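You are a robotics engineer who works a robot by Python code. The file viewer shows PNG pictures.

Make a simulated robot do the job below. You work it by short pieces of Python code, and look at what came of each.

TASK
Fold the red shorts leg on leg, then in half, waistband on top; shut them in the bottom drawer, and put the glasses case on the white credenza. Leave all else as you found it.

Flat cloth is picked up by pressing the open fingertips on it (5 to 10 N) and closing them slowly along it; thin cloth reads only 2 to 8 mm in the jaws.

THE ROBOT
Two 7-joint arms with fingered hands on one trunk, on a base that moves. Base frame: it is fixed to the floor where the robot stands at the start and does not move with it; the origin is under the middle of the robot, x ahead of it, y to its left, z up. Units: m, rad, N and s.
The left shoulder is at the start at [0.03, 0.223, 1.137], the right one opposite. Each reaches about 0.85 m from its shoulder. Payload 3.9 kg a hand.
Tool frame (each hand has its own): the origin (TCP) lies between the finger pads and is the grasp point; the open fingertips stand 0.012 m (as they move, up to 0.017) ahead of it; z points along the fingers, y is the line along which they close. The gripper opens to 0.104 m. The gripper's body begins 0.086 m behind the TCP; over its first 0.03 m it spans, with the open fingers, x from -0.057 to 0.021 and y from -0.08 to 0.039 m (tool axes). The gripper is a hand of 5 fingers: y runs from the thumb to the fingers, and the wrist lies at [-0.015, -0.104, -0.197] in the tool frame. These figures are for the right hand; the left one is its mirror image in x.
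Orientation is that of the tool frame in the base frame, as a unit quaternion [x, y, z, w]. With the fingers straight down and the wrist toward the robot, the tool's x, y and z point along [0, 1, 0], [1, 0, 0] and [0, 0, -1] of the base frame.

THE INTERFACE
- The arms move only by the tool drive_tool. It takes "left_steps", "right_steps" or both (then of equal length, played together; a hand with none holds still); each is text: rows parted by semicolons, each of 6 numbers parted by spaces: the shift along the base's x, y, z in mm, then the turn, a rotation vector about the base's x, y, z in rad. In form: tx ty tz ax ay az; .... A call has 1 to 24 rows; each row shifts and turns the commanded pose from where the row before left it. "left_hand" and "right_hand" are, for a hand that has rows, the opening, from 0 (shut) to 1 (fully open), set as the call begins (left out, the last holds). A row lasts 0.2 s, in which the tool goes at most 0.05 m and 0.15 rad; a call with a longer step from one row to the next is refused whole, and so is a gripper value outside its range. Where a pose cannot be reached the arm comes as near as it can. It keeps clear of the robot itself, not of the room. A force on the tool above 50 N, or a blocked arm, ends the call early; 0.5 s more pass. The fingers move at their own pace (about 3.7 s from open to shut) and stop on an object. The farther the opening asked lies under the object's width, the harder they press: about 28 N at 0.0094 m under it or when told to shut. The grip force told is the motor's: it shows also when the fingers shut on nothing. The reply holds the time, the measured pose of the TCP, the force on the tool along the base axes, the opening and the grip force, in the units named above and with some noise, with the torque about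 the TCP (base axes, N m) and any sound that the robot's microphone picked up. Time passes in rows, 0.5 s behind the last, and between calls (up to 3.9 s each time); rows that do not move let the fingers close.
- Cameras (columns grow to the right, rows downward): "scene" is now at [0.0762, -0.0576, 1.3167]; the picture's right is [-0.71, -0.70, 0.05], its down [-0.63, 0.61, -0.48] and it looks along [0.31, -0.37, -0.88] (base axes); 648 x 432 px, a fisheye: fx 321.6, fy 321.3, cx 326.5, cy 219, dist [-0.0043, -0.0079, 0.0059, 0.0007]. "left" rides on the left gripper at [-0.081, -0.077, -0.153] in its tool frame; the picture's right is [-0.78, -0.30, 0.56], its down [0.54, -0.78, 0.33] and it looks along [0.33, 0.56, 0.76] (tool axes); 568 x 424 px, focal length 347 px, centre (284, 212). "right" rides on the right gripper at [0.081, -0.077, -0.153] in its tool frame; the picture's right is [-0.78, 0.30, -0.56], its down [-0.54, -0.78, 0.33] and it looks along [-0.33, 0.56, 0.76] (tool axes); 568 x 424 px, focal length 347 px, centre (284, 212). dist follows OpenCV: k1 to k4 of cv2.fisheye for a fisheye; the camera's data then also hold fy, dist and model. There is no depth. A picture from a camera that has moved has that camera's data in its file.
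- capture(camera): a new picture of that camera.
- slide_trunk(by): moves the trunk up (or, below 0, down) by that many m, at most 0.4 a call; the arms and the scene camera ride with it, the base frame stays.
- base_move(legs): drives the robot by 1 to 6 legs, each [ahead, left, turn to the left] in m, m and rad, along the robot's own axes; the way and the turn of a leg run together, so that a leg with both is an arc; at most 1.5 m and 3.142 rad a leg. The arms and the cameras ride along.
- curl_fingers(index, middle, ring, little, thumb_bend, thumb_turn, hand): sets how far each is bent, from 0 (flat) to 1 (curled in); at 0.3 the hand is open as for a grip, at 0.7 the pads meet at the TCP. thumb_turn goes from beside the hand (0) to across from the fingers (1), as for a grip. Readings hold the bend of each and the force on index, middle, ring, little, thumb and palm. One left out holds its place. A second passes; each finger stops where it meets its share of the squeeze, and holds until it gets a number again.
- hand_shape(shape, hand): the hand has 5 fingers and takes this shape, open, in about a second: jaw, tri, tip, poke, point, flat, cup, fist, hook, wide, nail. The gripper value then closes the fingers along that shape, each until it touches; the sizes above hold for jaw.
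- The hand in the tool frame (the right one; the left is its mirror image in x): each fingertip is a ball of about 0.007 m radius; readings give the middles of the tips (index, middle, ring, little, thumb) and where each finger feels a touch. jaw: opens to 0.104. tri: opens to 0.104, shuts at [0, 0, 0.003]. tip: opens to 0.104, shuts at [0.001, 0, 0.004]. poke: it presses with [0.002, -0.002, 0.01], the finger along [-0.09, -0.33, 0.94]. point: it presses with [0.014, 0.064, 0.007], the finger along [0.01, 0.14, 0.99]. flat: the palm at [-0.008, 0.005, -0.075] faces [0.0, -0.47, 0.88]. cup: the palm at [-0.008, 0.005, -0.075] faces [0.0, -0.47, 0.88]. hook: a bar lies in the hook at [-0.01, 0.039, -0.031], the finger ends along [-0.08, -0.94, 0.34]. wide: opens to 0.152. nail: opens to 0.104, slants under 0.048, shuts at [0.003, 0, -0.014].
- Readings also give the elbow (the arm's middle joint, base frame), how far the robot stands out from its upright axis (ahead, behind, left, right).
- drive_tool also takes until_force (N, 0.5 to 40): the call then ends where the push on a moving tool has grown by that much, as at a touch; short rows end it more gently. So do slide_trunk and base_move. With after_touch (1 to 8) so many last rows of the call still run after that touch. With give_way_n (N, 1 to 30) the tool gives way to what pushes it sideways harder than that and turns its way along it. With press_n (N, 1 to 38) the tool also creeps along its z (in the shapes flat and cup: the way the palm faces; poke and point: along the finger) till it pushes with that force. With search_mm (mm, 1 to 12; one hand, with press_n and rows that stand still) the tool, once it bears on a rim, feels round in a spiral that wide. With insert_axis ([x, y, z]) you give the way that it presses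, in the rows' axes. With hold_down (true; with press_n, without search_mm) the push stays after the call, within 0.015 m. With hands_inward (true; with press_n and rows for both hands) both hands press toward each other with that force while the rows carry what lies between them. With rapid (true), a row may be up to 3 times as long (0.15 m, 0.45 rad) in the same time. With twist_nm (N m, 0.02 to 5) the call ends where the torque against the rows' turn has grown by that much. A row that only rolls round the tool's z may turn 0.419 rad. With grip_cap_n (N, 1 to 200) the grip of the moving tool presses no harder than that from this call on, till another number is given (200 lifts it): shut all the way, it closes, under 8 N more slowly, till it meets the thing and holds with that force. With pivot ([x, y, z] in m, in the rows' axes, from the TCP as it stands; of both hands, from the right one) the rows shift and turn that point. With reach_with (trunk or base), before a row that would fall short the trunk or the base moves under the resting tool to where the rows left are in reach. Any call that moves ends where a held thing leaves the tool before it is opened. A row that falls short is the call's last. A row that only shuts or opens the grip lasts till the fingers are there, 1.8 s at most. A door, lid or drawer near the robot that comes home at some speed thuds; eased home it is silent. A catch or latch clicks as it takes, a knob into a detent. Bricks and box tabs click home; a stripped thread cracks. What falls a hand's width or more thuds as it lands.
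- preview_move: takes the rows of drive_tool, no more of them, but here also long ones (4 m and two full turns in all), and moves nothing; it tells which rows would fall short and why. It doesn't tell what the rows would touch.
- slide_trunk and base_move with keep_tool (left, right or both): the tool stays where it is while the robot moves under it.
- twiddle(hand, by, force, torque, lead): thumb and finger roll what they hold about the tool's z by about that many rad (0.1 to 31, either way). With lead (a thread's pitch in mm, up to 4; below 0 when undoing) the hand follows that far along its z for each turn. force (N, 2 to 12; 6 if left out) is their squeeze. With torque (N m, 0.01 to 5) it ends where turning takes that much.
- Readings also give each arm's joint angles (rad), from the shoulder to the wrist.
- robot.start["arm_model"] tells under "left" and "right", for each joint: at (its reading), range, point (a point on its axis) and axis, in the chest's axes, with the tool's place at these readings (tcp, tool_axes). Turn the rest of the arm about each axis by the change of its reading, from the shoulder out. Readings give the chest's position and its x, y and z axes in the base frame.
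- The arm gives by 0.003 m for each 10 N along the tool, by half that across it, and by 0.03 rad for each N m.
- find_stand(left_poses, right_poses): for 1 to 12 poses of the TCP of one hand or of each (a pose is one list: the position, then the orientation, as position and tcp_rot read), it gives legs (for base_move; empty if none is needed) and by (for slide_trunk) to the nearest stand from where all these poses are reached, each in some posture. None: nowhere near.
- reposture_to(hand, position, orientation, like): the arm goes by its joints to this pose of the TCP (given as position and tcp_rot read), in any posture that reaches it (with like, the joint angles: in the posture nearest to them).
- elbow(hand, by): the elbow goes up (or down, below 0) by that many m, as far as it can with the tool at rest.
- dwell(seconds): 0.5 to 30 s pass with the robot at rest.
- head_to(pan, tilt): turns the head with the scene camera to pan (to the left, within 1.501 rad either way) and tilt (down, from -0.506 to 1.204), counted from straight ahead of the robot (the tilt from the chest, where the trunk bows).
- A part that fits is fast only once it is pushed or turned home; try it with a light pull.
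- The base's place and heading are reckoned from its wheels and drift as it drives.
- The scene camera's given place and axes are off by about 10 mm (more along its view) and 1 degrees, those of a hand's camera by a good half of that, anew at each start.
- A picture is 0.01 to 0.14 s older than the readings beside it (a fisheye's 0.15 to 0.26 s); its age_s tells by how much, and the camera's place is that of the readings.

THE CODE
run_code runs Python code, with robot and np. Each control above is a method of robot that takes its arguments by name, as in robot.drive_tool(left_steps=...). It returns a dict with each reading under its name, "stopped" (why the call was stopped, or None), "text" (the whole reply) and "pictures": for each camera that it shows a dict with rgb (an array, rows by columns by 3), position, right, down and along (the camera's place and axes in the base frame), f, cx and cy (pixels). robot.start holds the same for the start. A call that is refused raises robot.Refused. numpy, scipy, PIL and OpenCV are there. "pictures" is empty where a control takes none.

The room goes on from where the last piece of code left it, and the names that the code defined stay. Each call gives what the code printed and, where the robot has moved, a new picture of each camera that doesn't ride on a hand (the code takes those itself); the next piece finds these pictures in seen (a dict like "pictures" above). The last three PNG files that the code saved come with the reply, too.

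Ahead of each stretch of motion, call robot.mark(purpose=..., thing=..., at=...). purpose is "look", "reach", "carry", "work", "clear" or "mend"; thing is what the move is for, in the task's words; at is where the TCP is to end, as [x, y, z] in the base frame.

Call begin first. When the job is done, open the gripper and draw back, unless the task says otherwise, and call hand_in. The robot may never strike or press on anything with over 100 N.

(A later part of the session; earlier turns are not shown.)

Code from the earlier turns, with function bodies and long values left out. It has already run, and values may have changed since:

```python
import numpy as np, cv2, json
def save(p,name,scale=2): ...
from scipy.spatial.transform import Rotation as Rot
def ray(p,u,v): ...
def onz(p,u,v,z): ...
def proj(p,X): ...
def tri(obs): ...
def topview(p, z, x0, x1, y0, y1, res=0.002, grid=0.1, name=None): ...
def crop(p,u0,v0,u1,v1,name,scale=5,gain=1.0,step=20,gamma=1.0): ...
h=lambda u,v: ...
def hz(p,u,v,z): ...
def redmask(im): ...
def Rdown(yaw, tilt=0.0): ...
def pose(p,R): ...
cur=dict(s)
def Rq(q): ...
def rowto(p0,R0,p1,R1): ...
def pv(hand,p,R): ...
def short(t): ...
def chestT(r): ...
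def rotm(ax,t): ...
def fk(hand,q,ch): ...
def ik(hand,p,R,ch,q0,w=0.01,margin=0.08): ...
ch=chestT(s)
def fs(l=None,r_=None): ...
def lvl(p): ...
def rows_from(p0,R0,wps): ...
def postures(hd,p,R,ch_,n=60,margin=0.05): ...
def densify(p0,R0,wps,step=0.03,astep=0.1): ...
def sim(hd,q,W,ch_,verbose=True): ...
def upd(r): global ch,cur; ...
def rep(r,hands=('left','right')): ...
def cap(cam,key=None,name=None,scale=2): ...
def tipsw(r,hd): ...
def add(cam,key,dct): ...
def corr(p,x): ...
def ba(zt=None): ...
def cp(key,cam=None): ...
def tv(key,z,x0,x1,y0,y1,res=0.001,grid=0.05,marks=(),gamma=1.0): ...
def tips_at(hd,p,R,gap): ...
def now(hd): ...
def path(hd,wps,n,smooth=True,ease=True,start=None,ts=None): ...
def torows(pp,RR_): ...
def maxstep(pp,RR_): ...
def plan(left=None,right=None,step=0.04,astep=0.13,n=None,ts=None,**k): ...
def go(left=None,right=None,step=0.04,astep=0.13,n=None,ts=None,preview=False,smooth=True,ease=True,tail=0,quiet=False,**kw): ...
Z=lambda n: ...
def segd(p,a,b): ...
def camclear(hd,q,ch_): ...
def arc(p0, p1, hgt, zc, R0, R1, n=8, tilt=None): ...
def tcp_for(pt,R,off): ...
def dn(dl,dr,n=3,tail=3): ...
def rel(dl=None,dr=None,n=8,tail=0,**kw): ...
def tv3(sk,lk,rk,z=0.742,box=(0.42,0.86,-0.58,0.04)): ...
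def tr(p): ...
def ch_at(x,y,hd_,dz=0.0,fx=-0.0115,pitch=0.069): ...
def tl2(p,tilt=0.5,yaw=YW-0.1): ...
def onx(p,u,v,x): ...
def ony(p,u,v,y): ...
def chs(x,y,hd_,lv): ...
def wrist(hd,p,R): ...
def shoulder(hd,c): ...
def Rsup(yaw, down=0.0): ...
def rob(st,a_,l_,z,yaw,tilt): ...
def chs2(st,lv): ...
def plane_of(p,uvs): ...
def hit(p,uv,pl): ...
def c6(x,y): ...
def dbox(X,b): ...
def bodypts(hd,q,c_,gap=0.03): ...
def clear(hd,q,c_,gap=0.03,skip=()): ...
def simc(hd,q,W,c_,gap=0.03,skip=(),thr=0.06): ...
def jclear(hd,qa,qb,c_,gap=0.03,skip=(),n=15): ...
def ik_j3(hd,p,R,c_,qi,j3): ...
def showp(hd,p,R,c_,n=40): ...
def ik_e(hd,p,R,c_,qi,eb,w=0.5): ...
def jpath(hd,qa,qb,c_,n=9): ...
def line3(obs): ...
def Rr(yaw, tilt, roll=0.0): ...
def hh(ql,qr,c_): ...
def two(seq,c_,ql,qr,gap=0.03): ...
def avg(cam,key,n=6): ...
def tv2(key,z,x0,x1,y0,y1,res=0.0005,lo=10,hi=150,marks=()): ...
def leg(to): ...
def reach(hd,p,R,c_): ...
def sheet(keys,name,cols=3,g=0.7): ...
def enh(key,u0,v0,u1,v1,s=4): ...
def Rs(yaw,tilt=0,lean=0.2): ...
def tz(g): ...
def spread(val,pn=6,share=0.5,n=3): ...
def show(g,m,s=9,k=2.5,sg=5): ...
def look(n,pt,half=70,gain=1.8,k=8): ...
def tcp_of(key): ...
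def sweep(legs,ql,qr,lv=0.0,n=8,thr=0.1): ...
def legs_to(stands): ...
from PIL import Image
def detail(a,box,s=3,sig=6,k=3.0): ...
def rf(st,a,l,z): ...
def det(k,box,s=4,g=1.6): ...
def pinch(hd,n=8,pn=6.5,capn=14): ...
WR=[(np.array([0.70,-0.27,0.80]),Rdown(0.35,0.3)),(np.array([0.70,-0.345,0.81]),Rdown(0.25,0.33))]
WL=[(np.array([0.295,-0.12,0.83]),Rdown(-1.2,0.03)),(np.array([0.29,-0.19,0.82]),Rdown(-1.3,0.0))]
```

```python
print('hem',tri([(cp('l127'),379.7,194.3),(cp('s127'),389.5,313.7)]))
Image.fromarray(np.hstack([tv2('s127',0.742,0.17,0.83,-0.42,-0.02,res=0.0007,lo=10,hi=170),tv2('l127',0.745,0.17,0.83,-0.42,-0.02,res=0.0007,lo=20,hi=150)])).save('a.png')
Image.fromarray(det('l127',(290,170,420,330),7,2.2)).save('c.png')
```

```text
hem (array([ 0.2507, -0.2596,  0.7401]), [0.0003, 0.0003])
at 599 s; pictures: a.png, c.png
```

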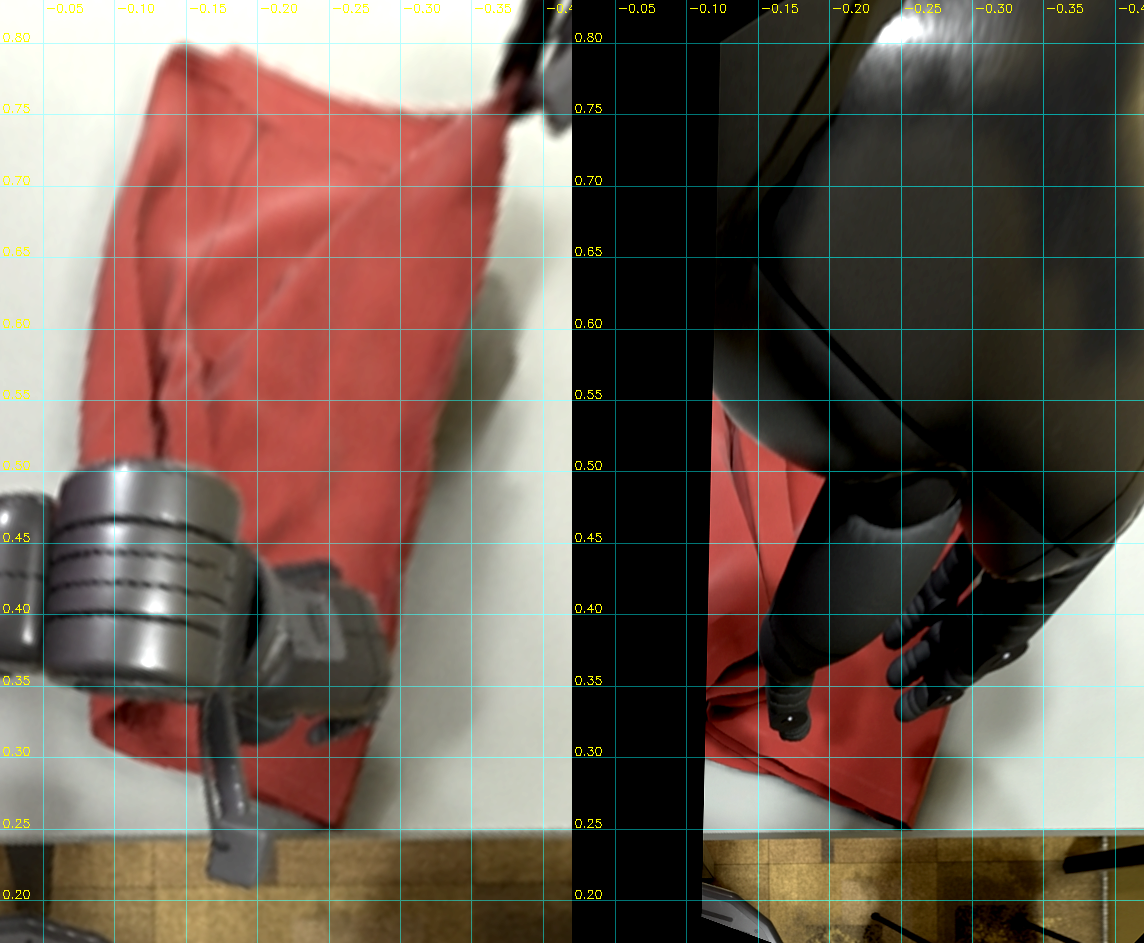

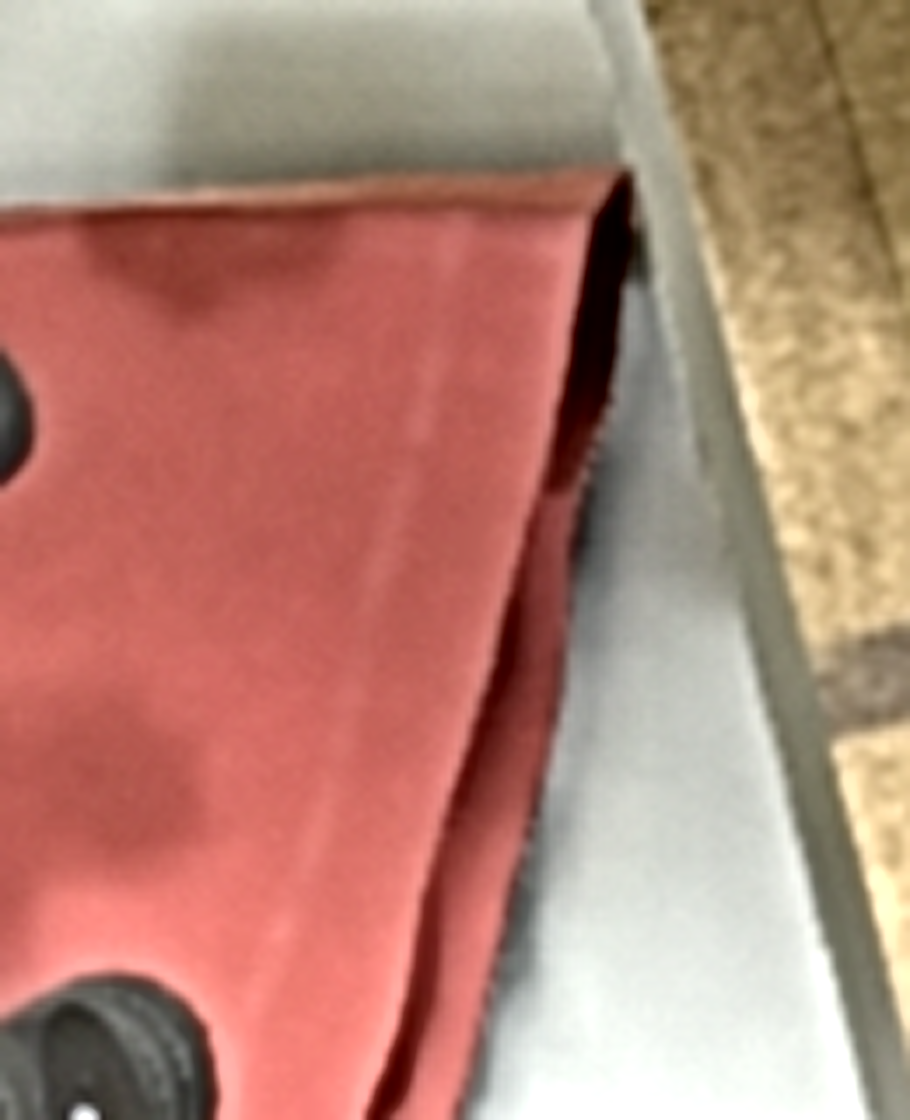

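```python
WL=[(np.array([0.279,-0.255,0.785]),Rdown(-1.35,0.0)),(np.array([0.277,-0.263,0.757]),Rdown(-1.35,0.0))]
simc('left',np.array(cur['left_joint angles']),WL,ch)
robot.mark(purpose='reach',thing='red shorts',at=[0.277,-0.263,0.743])
r=go(WL,left_hand=0.32,step=0.02)
r=rel([0,0,-18],None,n=4,until_force=3)
avg('left','l128',4); Image.fromarray(det('l128',(200,140,460,400),4)).save('c.png')
```

```text
[ 0.279 -0.255  0.785] [ 0.81  0.07 -1.27  1.82  0.52 -1.31  0.4 ] err 0.0 elb [0.31 0.14 0.9 ] {'table': (0.045, 'hand'), 'backL': (0.045, 'upper')}
    [ 0.277 -0.263  0.757] [ 0.78  0.05 -1.3   1.75  0.48 -1.24  0.39] err 0.0 elb [0.3  0.14 0.89] {'table': (0.017, 'hand'), 'backL': (0.049, 'upper')}
t 600.9 stopped None {"left joints allow a turn about the tool's z of": [1.92, -0.873], 'stops so far': '2, the hardest at 69 N'}
left p [0.2764, -0.2628, 0.7565] q [0.994, 0.112, -0.002, -0.002] F [0.3, 0.5, 0.2] gap 0.0344 grip 0.0 ff [0.1, 0.0, 0.0, 0.0, 0.0, 0.1]
     j [0.773, 0.058, -1.293, 1.756, 0.482, -1.248, 0.391] elbow [0.301, 0.136, 0.888]
base [0.0014, -0.0113, -0.284] chest [-0.0058, -0.0069, 1.1368] trunk [-0.252, 0.139] out [0.81, 0.39, 0.28, 0.32]
t 602.4 stopped stopped in row 4 (left hand): the force on the tool changed by as much as was asked; the commanded pose now lies on the row's line, as far along as the tool got {"left joints allow a turn about the tool's z of": [1.92, -0.873], 'stops so far': '2, the hardest at 69 N', 'stopped in row 4 (left hand)': "the force on the tool changed by as much as was asked; the commanded pose now lies on the row's line, as far along as the tool got"}
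left p [0.2764, -0.2627, 0.7432] q [0.994, 0.112, -0.002, -0.003] F [0.1, 0.4, 1.3] gap 0.0344 grip 0.1 ff [0.0, 0.0, 0.0, 0.0, 0.0, 0.2]
     j [0.766, 0.065, -1.316, 1.73, 0.473, -1.208, 0.393] elbow [0.299, 0.139, 0.887]
base [0.0014, -0.0113, -0.284] chest [-0.006, -0.0068, 1.1374] trunk [-0.252, 0.139] out [0.81, 0.39, 0.28, 0.32]
at 602 s; pictures: scene, c.png
```

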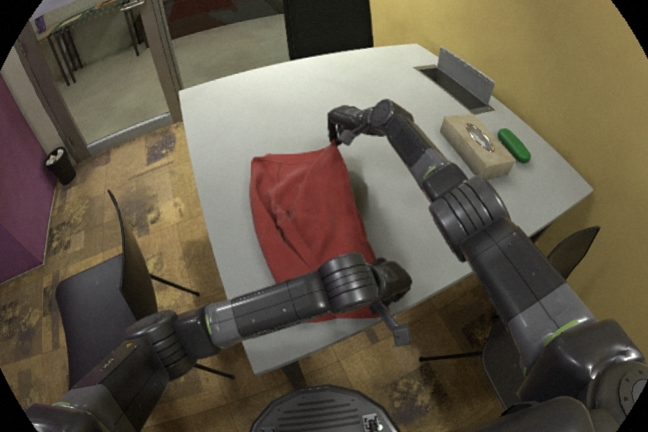

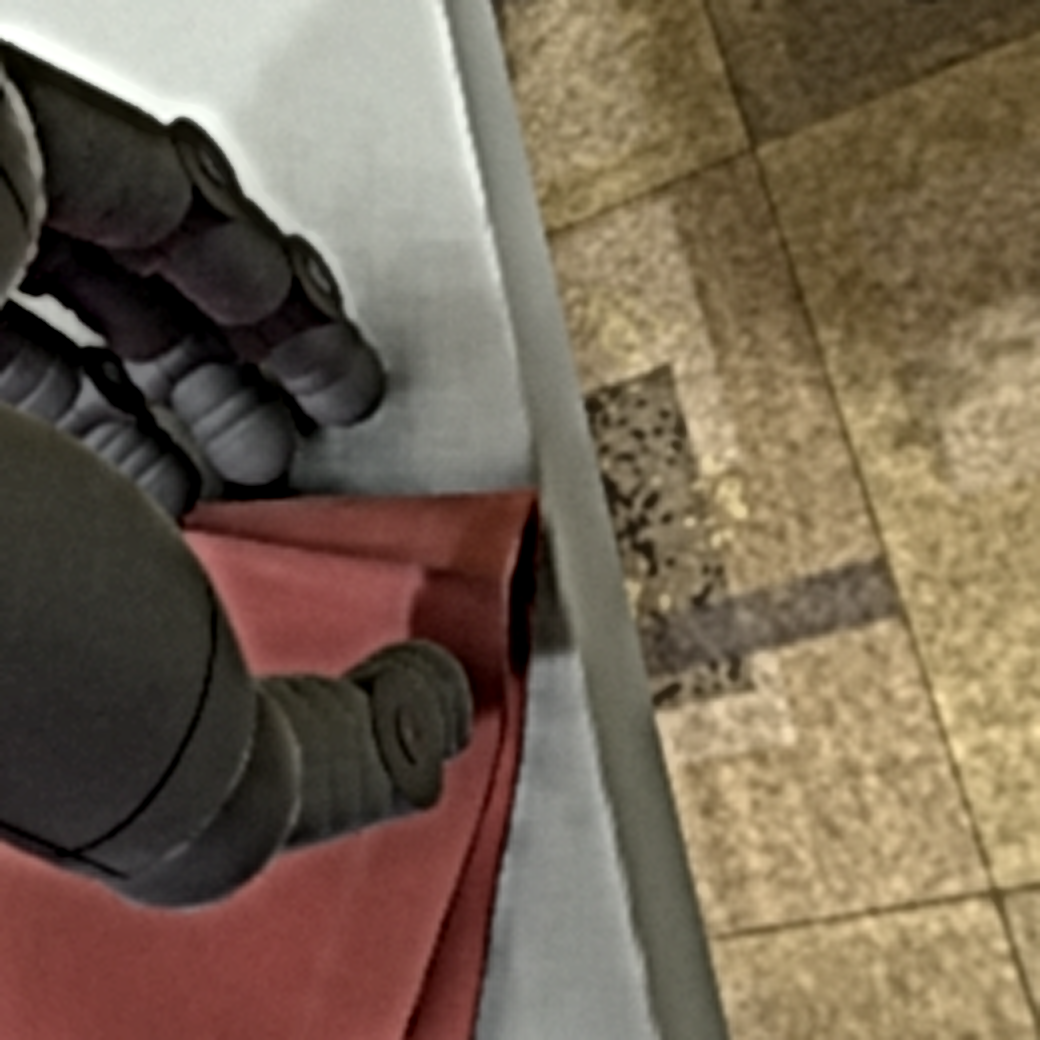

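```python
r=pinch('left',pn=5.5)
robot.mark(purpose='mend',thing='red shorts',at=[0.29,-0.25,0.80])
r=go([(np.array([0.283,-0.26,0.77]),Rdown(-1.35,0.0)),(np.array([0.29,-0.245,0.805]),Rdown(-1.4,0.0))],[(np.array([0.69,-0.35,0.81]),Rdown(0.25,0.3)),(np.array([0.685,-0.37,0.815]),Rdown(0.2,0.3))],step=0.015)
avg('right','r129',6); avg('scene','s129',10); avg('left','l129',6)
Image.fromarray(det('l129',(168,0,568,424),3,1.5)).save('c.png')
```

```text
t 606.0 stopped None {'left_mean force': [-0.15, 0.55, 5.47], 'right_mean force': [-0.22, 1.27, -0.74], "left joints allow a turn about the tool's z of": [1.92, -0.873], 'stops so far': '2, the hardest at 69 N'}
left p [0.2763, -0.2633, 0.7437] q [0.994, 0.111, -0.002, -0.002] F [-0.1, 0.7, 5.2] gap 0.0 grip 13.9 ff [0.0, 0.0, 0.0, 0.1, 0.0, 0.0]
     j [0.766, 0.063, -1.316, 1.728, 0.475, -1.206, 0.391] elbow [0.299, 0.139, 0.887]
base [0.0014, -0.0113, -0.284] chest [-0.0063, -0.0066, 1.1374] trunk [-0.252, 0.139] out [0.81, 0.39, 0.28, 0.32]
t 608.4 stopped None {"left joints allow a turn about the tool's z of": [2.443, -1.222], "right joints allow a turn about the tool's z of": [1.396, -0.175], 'stops so far': '2, the hardest at 69 N'}
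left p [0.2908, -0.2448, 0.802] q [0.996, 0.085, 0.0, 0.001] F [0.1, 0.4, -0.3] gap 0.0 grip 14.1 ff [0.1, 0.0, 0.1, 0.0, 0.0, 0.0]
     j [0.853, 0.113, -1.237, 1.861, 0.611, -1.314, 0.342] elbow [0.324, 0.149, 0.907]
right p [0.6825, -0.3688, 0.8164] q [0.624, 0.767, 0.115, 0.094] F [0.2, 1.3, -0.7] gap 0.0 grip 13.8 ff [0.0, 0.0, 0.0, 0.0, 0.1, 0.0]
     j [1.138, 0.211, -0.634, 0.625, 1.056, -0.688, -0.518] elbow [0.23, -0.367, 0.994]
base [0.0014, -0.0113, -0.284] chest [-0.006, -0.007, 1.1374] trunk [-0.252, 0.139] out [0.8, 0.39, 0.31, 0.35]
at 609 s; pictures: scene, c.png
```

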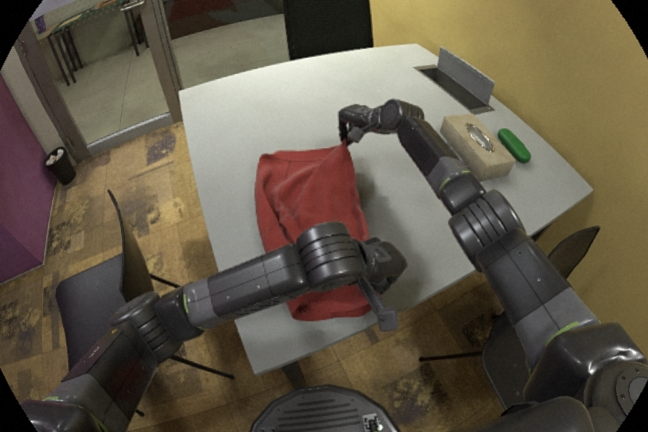

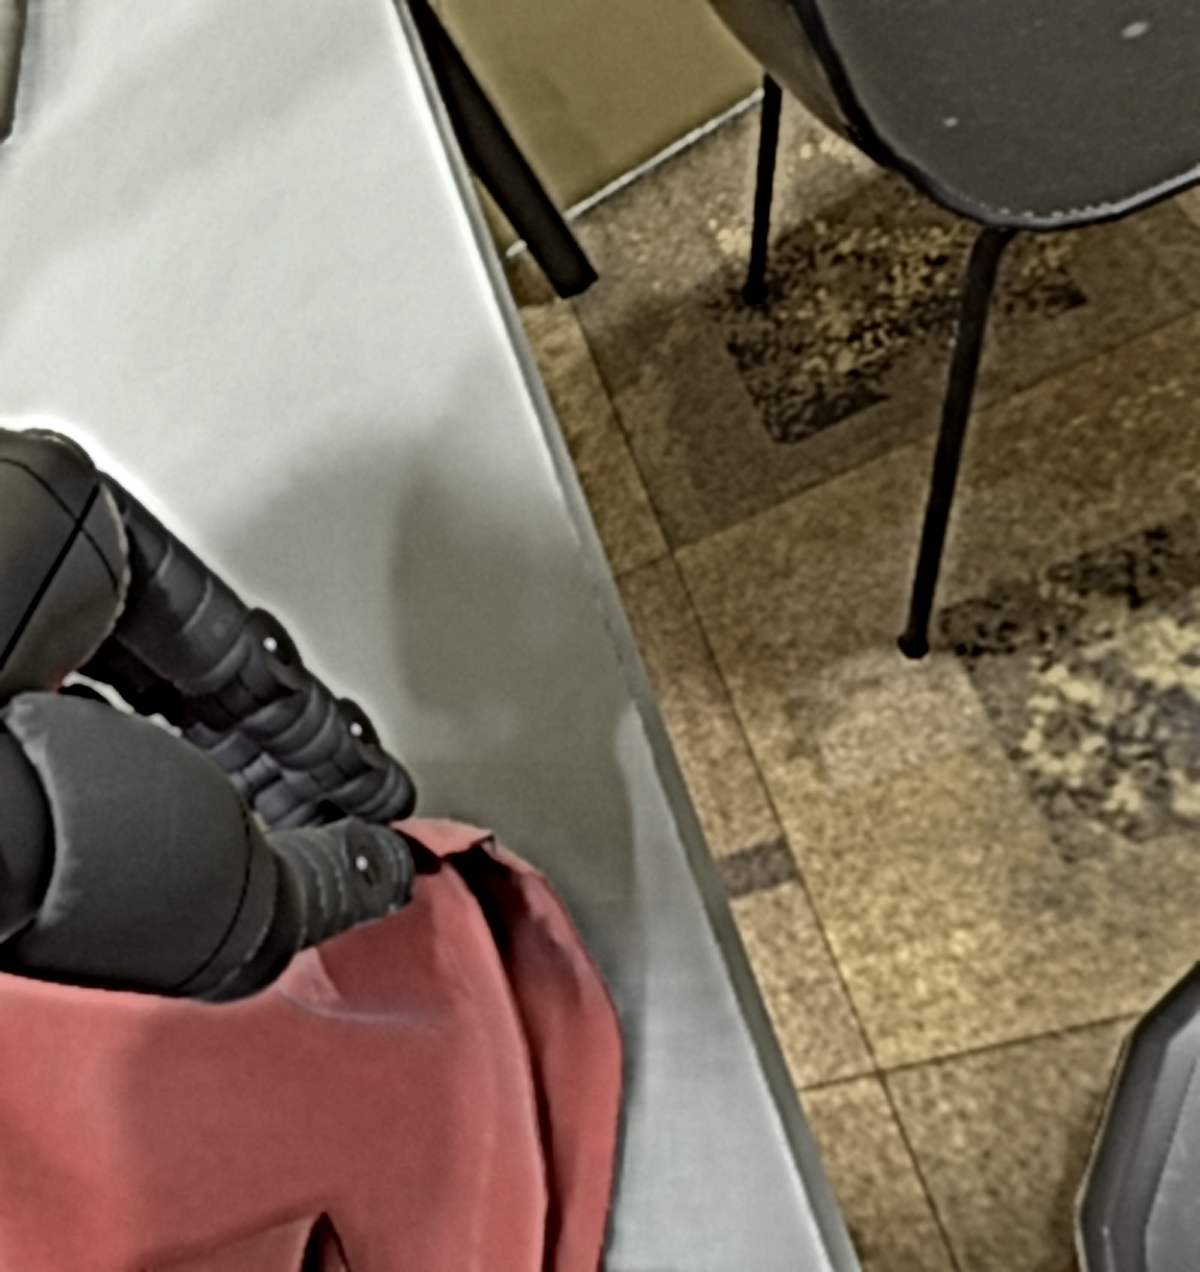

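```python
A=np.array
WL=[(A([0.29,-0.225,0.79]),Rdown(-1.55,0.0)),(A([0.295,-0.20,0.785]),Rdown(-1.75,0.0)),(A([0.31,-0.17,0.785]),Rdown(-1.9,0.0))]
WR=[(A([0.61,-0.48,0.795]),Rdown(0.0,0.22)),(A([0.485,-0.562,0.79]),Rdown(-0.3,0.12)),(A([0.36,-0.575,0.79]),Rdown(-0.55,0.05))]
simc('left',A(cur['left_joint angles']),WL,ch,thr=0.07); simc('right',A(cur['right_joint angles']),WR,ch,thr=0.07)
```

```text
[ 0.29  -0.225  0.79 ] [ 0.86  0.18 -1.25  1.87  0.73 -1.24  0.17] err 0.0 elb [0.33 0.17 0.91] {'table': (0.05, 'hand'), 'backL': (0.05, 'upper')}
    [ 0.295 -0.2    0.785] [ 0.89  0.27 -1.25  1.86  0.93 -1.18 -0.08] err 0.0 elb [0.34 0.2  0.92] {'table': (0.045, 'hand'), 'backL': (0.051, 'upper')}
    [ 0.31  -0.17   0.785] [ 0.91  0.35 -1.23  1.86  1.11 -1.17 -0.32] err 0.0 elb [0.35 0.22 0.93] {'table': (0.045, 'hand'), 'backL': (0.059, 'upper')}
    [ 0.61  -0.48   0.795] [ 0.99  0.46 -0.61  0.88  0.94 -0.76 -0.25] err 0.0 elb [ 0.17 -0.43  0.97] {'table': (0.05, 'hand')}
    [ 0.485 -0.562  0.79 ] [ 0.72  0.77 -0.5   1.32  0.74 -0.93  0.22] err 0.0 elb [ 0.06 -0.49  0.95] {'table': (0.047, 'hand')}
    [ 0.36  -0.575  0.79 ] [ 0.33  1.03 -0.31  1.73  0.65 -1.06  0.65] err 0.0 elb [-0.05 -0.51  0.97] {'table': (0.048, 'hand')}
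at 609 s; pictures: none, as the robot has not moved
```

```python
def tsfor(WL,WR):
    dd=[]
    pl,Rl=now('left'); pr,Rr_=now('right')
    for (a,Ra),(b,Rb) in zip(WL,WR):
        dd.append(max(np.linalg.norm(a-pl),np.linalg.norm(b-pr),0.33*np.linalg.norm(Rot.from_matrix(Ra@Rl.T).as_rotvec()),0.33*np.linalg.norm(Rot.from_matrix(Rb@Rr_.T).as_rotvec()),1e-4))
        pl,Rl,pr,Rr_=a,Ra,b,Rb
    return np.r_[0,np.cumsum(dd)]/np.sum(dd)
def span(WL,WR):
    ts=tsfor(WL,WR); a=path('left',WL,40,ts=ts)[0]; b=path('right',WR,40,ts=ts)[0]; d=np.linalg.norm(a-b,axis=1); print('span',d.min().round(3),d.max().round(3),d[-1].round(3)); return ts
def go2(WL,WR,**kw): return go(WL,WR,ts=span(WL,WR),**kw)
def sim2(WL,WR,thr=0.04):
    span(WL,WR); print(' L'); a=simc('left',A(cur['left_joint angles']),WL,ch,gap=0.0,thr=thr); print(' R'); b=simc('right',A(cur['right_joint angles']),WR,ch,gap=0.0,thr=thr); return a,b
def look3(n,box=(200,100,480,380),tvb=None):
    avg('right','r%d'%n,4); avg('scene','s%d'%n,10); avg('left','l%d'%n,4)
    Image.fromarray(det('s%d'%n,box,4,1.2)).save('a.png')
    Image.fromarray(np.hstack([det('l%d'%n,(100,0,568,424),2,1.3),det('r%d'%n,(0,0,468,424),2,1.3)])).save('c.png')
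robot.mark(purpose='mend',thing='red shorts',at=[0.36,-0.575,0.79])
r=go2(WL,WR,step=0.028)
look3(130)
```

```text
span 0.405 0.411 0.408
t 613.1 stopped None {"left joints allow a turn about the tool's z of": [2.967, -1.745], "right joints allow a turn about the tool's z of": [1.396, -2.967], 'stops so far': '2, the hardest at 69 N'}
left p [0.3093, -0.1699, 0.7856] q [0.987, -0.162, -0.002, 0.001] F [0.2, 0.2, -0.1] gap 0.0 grip 13.8 ff [0.0, 0.1, 0.0, 0.0, 0.0, 0.0]
     j [0.916, 0.361, -1.229, 1.866, 1.126, -1.162, -0.318] elbow [0.35, 0.225, 0.932]
right p [0.3602, -0.5744, 0.7898] q [0.873, 0.487, 0.01, 0.024] F [0.7, 1.3, -0.8] gap 0.0 grip 14.3 ff [0.0, 0.1, 0.0, 0.0, 0.0, 0.0]
     j [0.351, 1.038, -0.347, 1.737, 0.639, -1.063, 0.684] elbow [-0.048, -0.517, 0.975]
base [0.0014, -0.0113, -0.284] chest [-0.0072, -0.0075, 1.1371] trunk [-0.252, 0.139] out [0.54, 0.39, 0.39, 0.58]
at 613 s; pictures: scene, a.png, c.png
```

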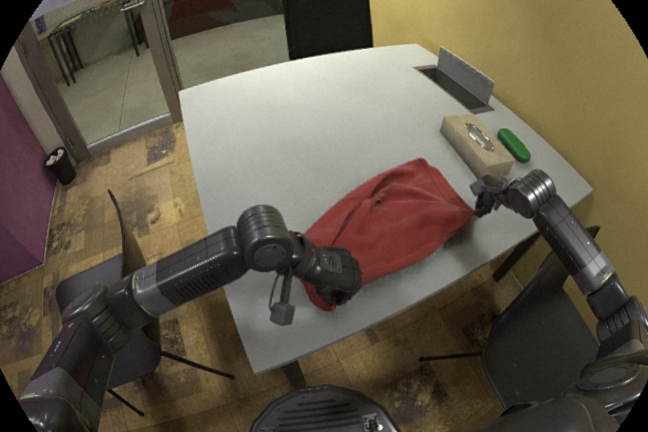

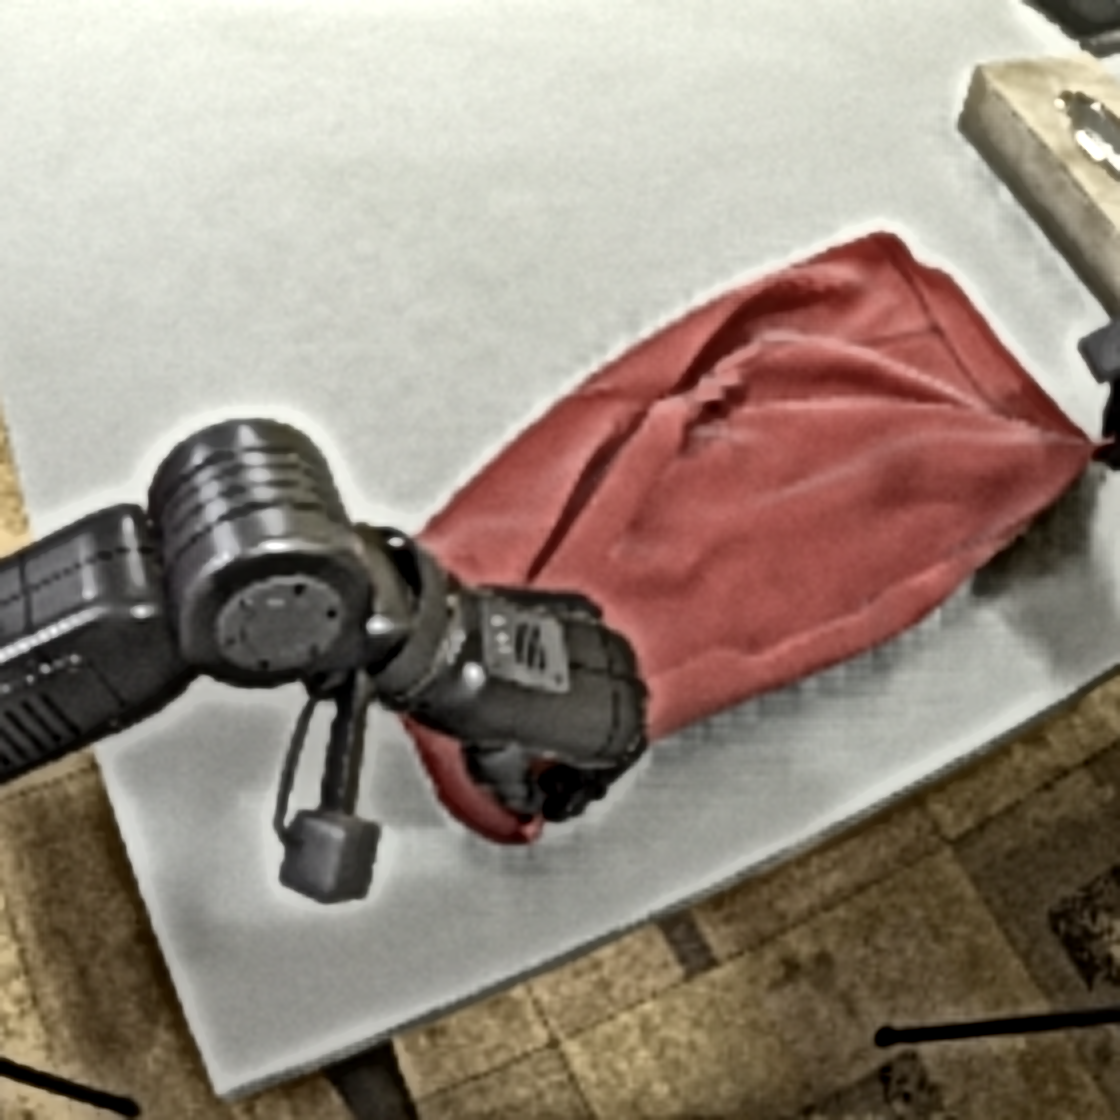

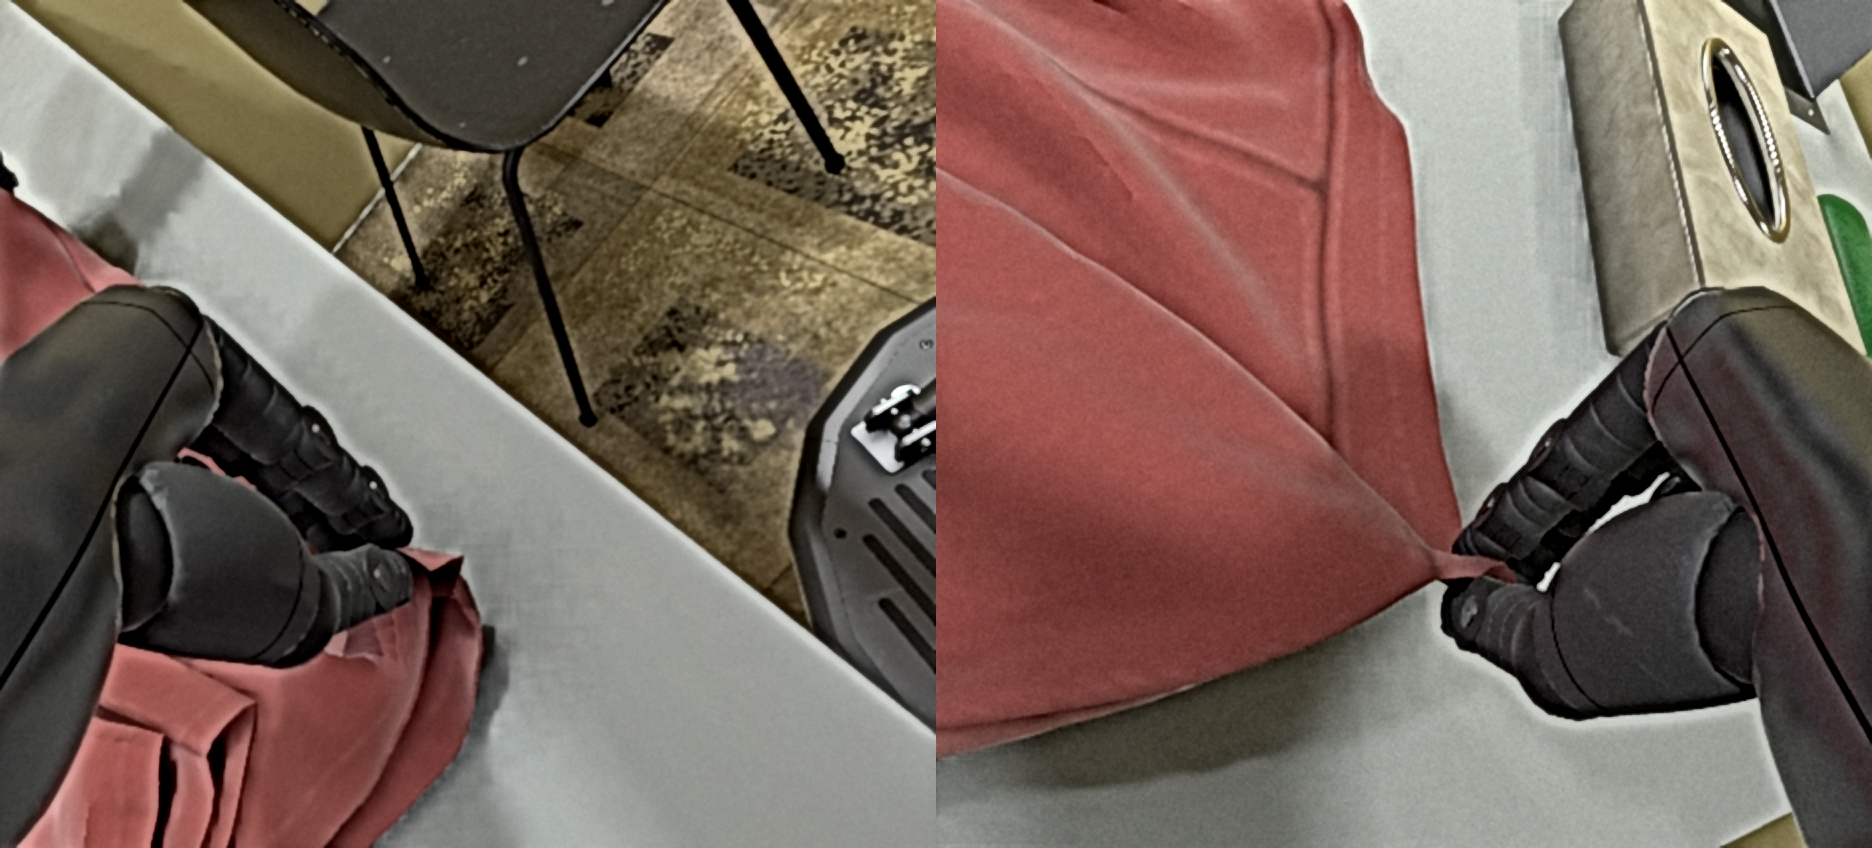

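```python
def Ry(a): return Rot.from_rotvec([0,a,0]).as_matrix()
WL=[(A([0.36,-0.13,0.89]),Ry(-0.1)@Rdown(-1.8,0.0)),(A([0.48,-0.09,0.98]),Ry(-0.35)@Rdown(-1.6,0.0)),(A([0.63,-0.06,0.99]),Ry(-0.55)@Rdown(-1.5,0.0))]
WR=[(A([0.42,-0.535,0.86]),Rdown(-0.45,0.15)),(A([0.53,-0.495,0.92]),Rdown(-0.35,0.35)),(A([0.63,-0.465,0.93]),Rdown(-0.3,0.5))]
sim2(WL,WR)
go(WL,WR,ts=tsfor(WL,WR),preview=True)
```

```text
span 0.408 0.413 0.409
 L
    [ 0.36 -0.13  0.89] [ 1.09  0.47 -1.09  2.03  1.21 -1.32 -0.19] err 0.0 elb [0.38 0.25 0.98] {}
    [ 0.48 -0.09  0.98] [ 1.26  0.59 -0.97  1.96  1.16 -1.36 -0.23] err 0.0 elb [0.4  0.28 1.04] {}
    [ 0.63 -0.06  0.99] [ 1.28  0.61 -0.94  1.61  1.1  -1.14 -0.56] err 0.0 elb [0.4  0.29 1.05] {}
 R
    [ 0.42  -0.535  0.86 ] [ 0.56  0.95 -0.4   1.78  0.62 -1.16  0.62] err 0.0 elb [-0.   -0.51  0.97] {}
    [ 0.53  -0.495  0.92 ] [ 0.82  0.72 -0.5   1.63  0.47 -1.09  0.53] err 0.0 elb [ 0.09 -0.48  0.96] {}
    [ 0.63  -0.465  0.93 ] [ 0.97  0.49 -0.58  1.32  0.32 -0.86  0.5 ] err 0.0 elb [ 0.16 -0.44  0.96] {}
15 rows: ['every row is in reach']
at 613 s; pictures: scene
```

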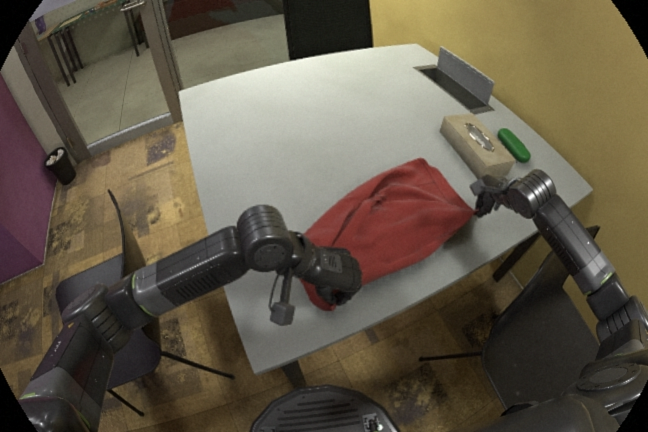

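```python
robot.mark(purpose='mend',thing='red shorts',at=[0.63,-0.06,0.99])
r=go2(WL,WR,step=0.03)
look3(131,(180,60,480,360))
```

```text
span 0.408 0.413 0.409
t 617.9 stopped None {"left joints allow a turn about the tool's z of": [2.618, -2.967], "right joints allow a turn about the tool's z of": [1.92, -1.396], 'stops so far': '2, the hardest at 69 N'}
left p [0.6309, -0.0605, 0.9895] q [0.961, 0.034, 0.273, 0.01] F [-0.3, -0.8, -1.0] gap 0.0 grip 14.0 ff [0.0, 0.0, 0.0, 0.0, 0.0, 0.0]
     j [1.281, 0.611, -0.939, 1.616, 1.094, -1.147, -0.559] elbow [0.396, 0.291, 1.047]
right p [0.6299, -0.4643, 0.9297] q [0.78, 0.574, 0.149, 0.199] F [0.0, 0.8, -0.7] gap 0.0 grip 14.3 ff [0.0, 0.1, 0.1, 0.0, 0.1, 0.1]
     j [0.963, 0.494, -0.576, 1.332, 0.316, -0.866, 0.504] elbow [0.156, -0.438, 0.963]
base [0.0014, -0.0113, -0.284] chest [-0.0051, -0.0065, 1.1364] trunk [-0.252, 0.139] out [0.76, 0.39, 0.48, 0.45]
at 618 s; pictures: scene, a.png, c.png
```

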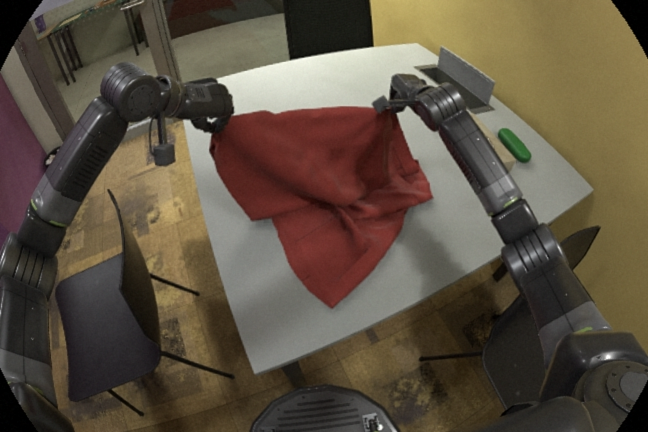

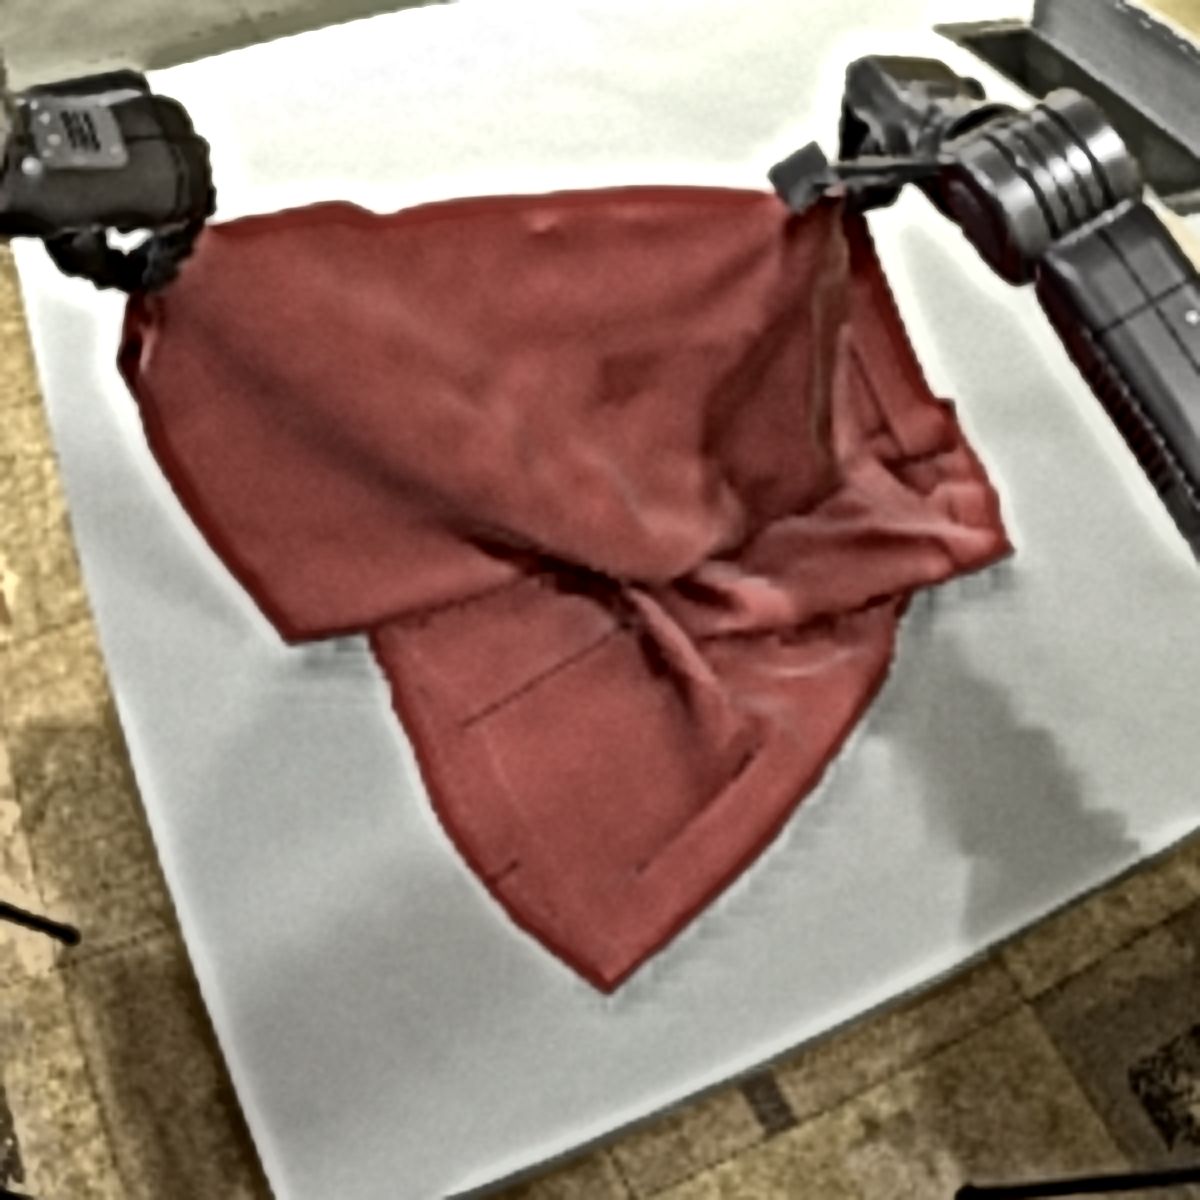

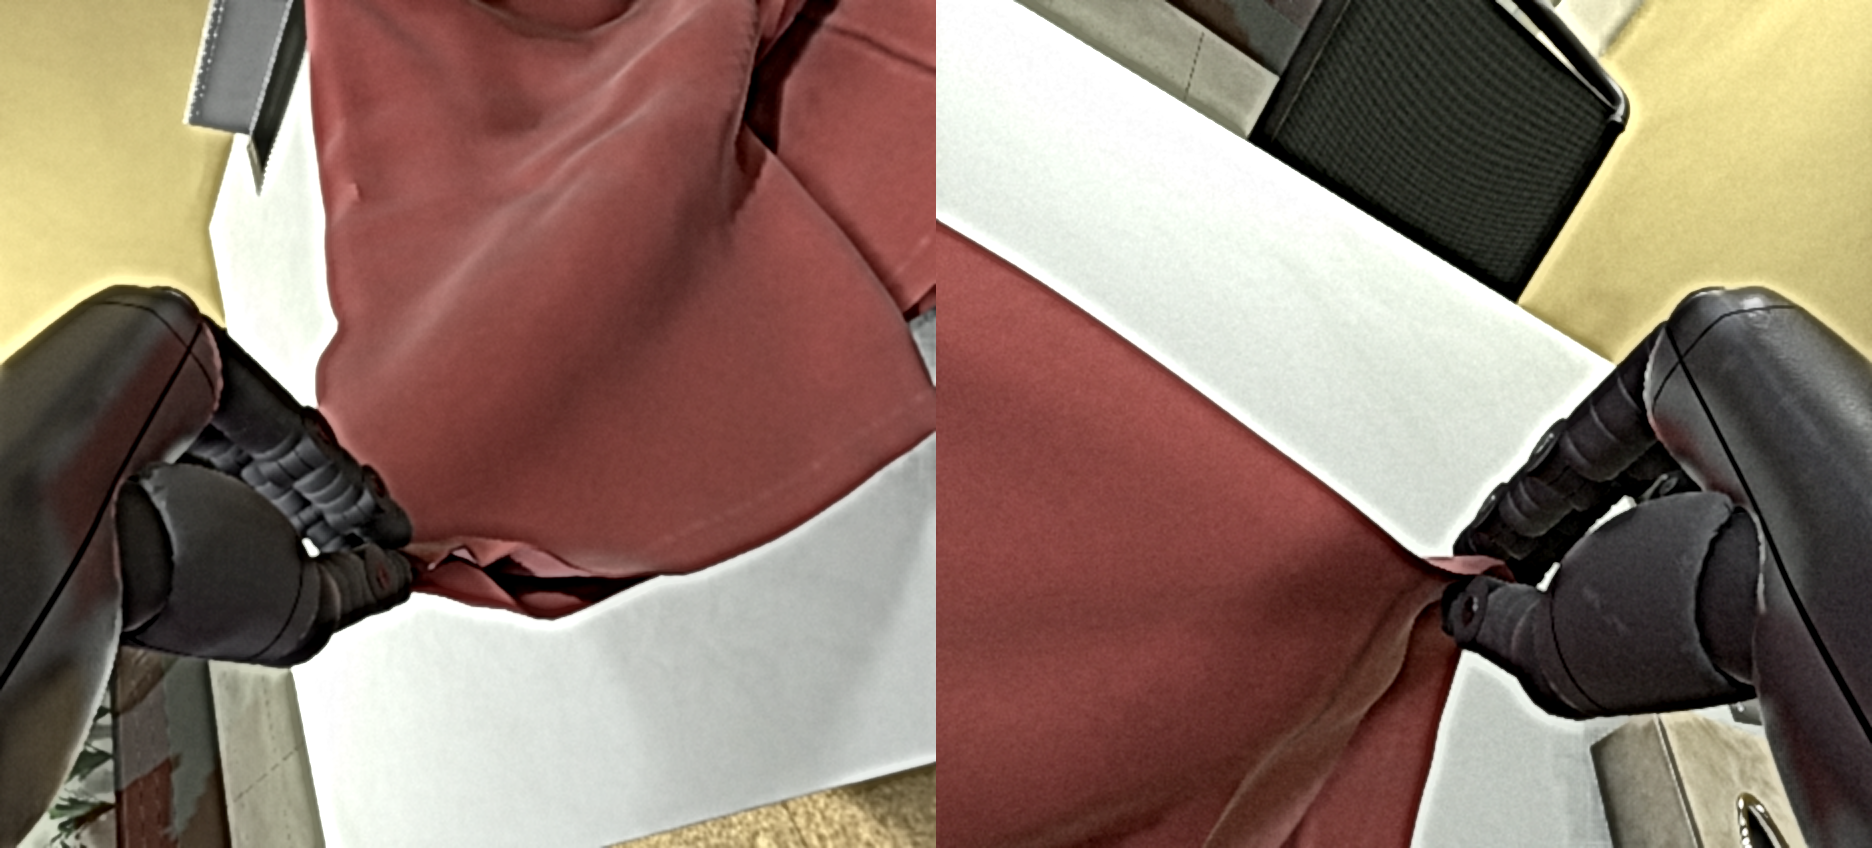

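```python
avg('scene','s131',20)
Image.fromarray(tv2('s131',0.74,0.22,0.80,-0.68,0.03,res=0.0006,lo=10,hi=150)).save('a.png')
Image.fromarray(det('s131',(230,140,450,320),6,1.6)).save('b.png')
```

```text
at 619 s; pictures: a.png, b.png
```

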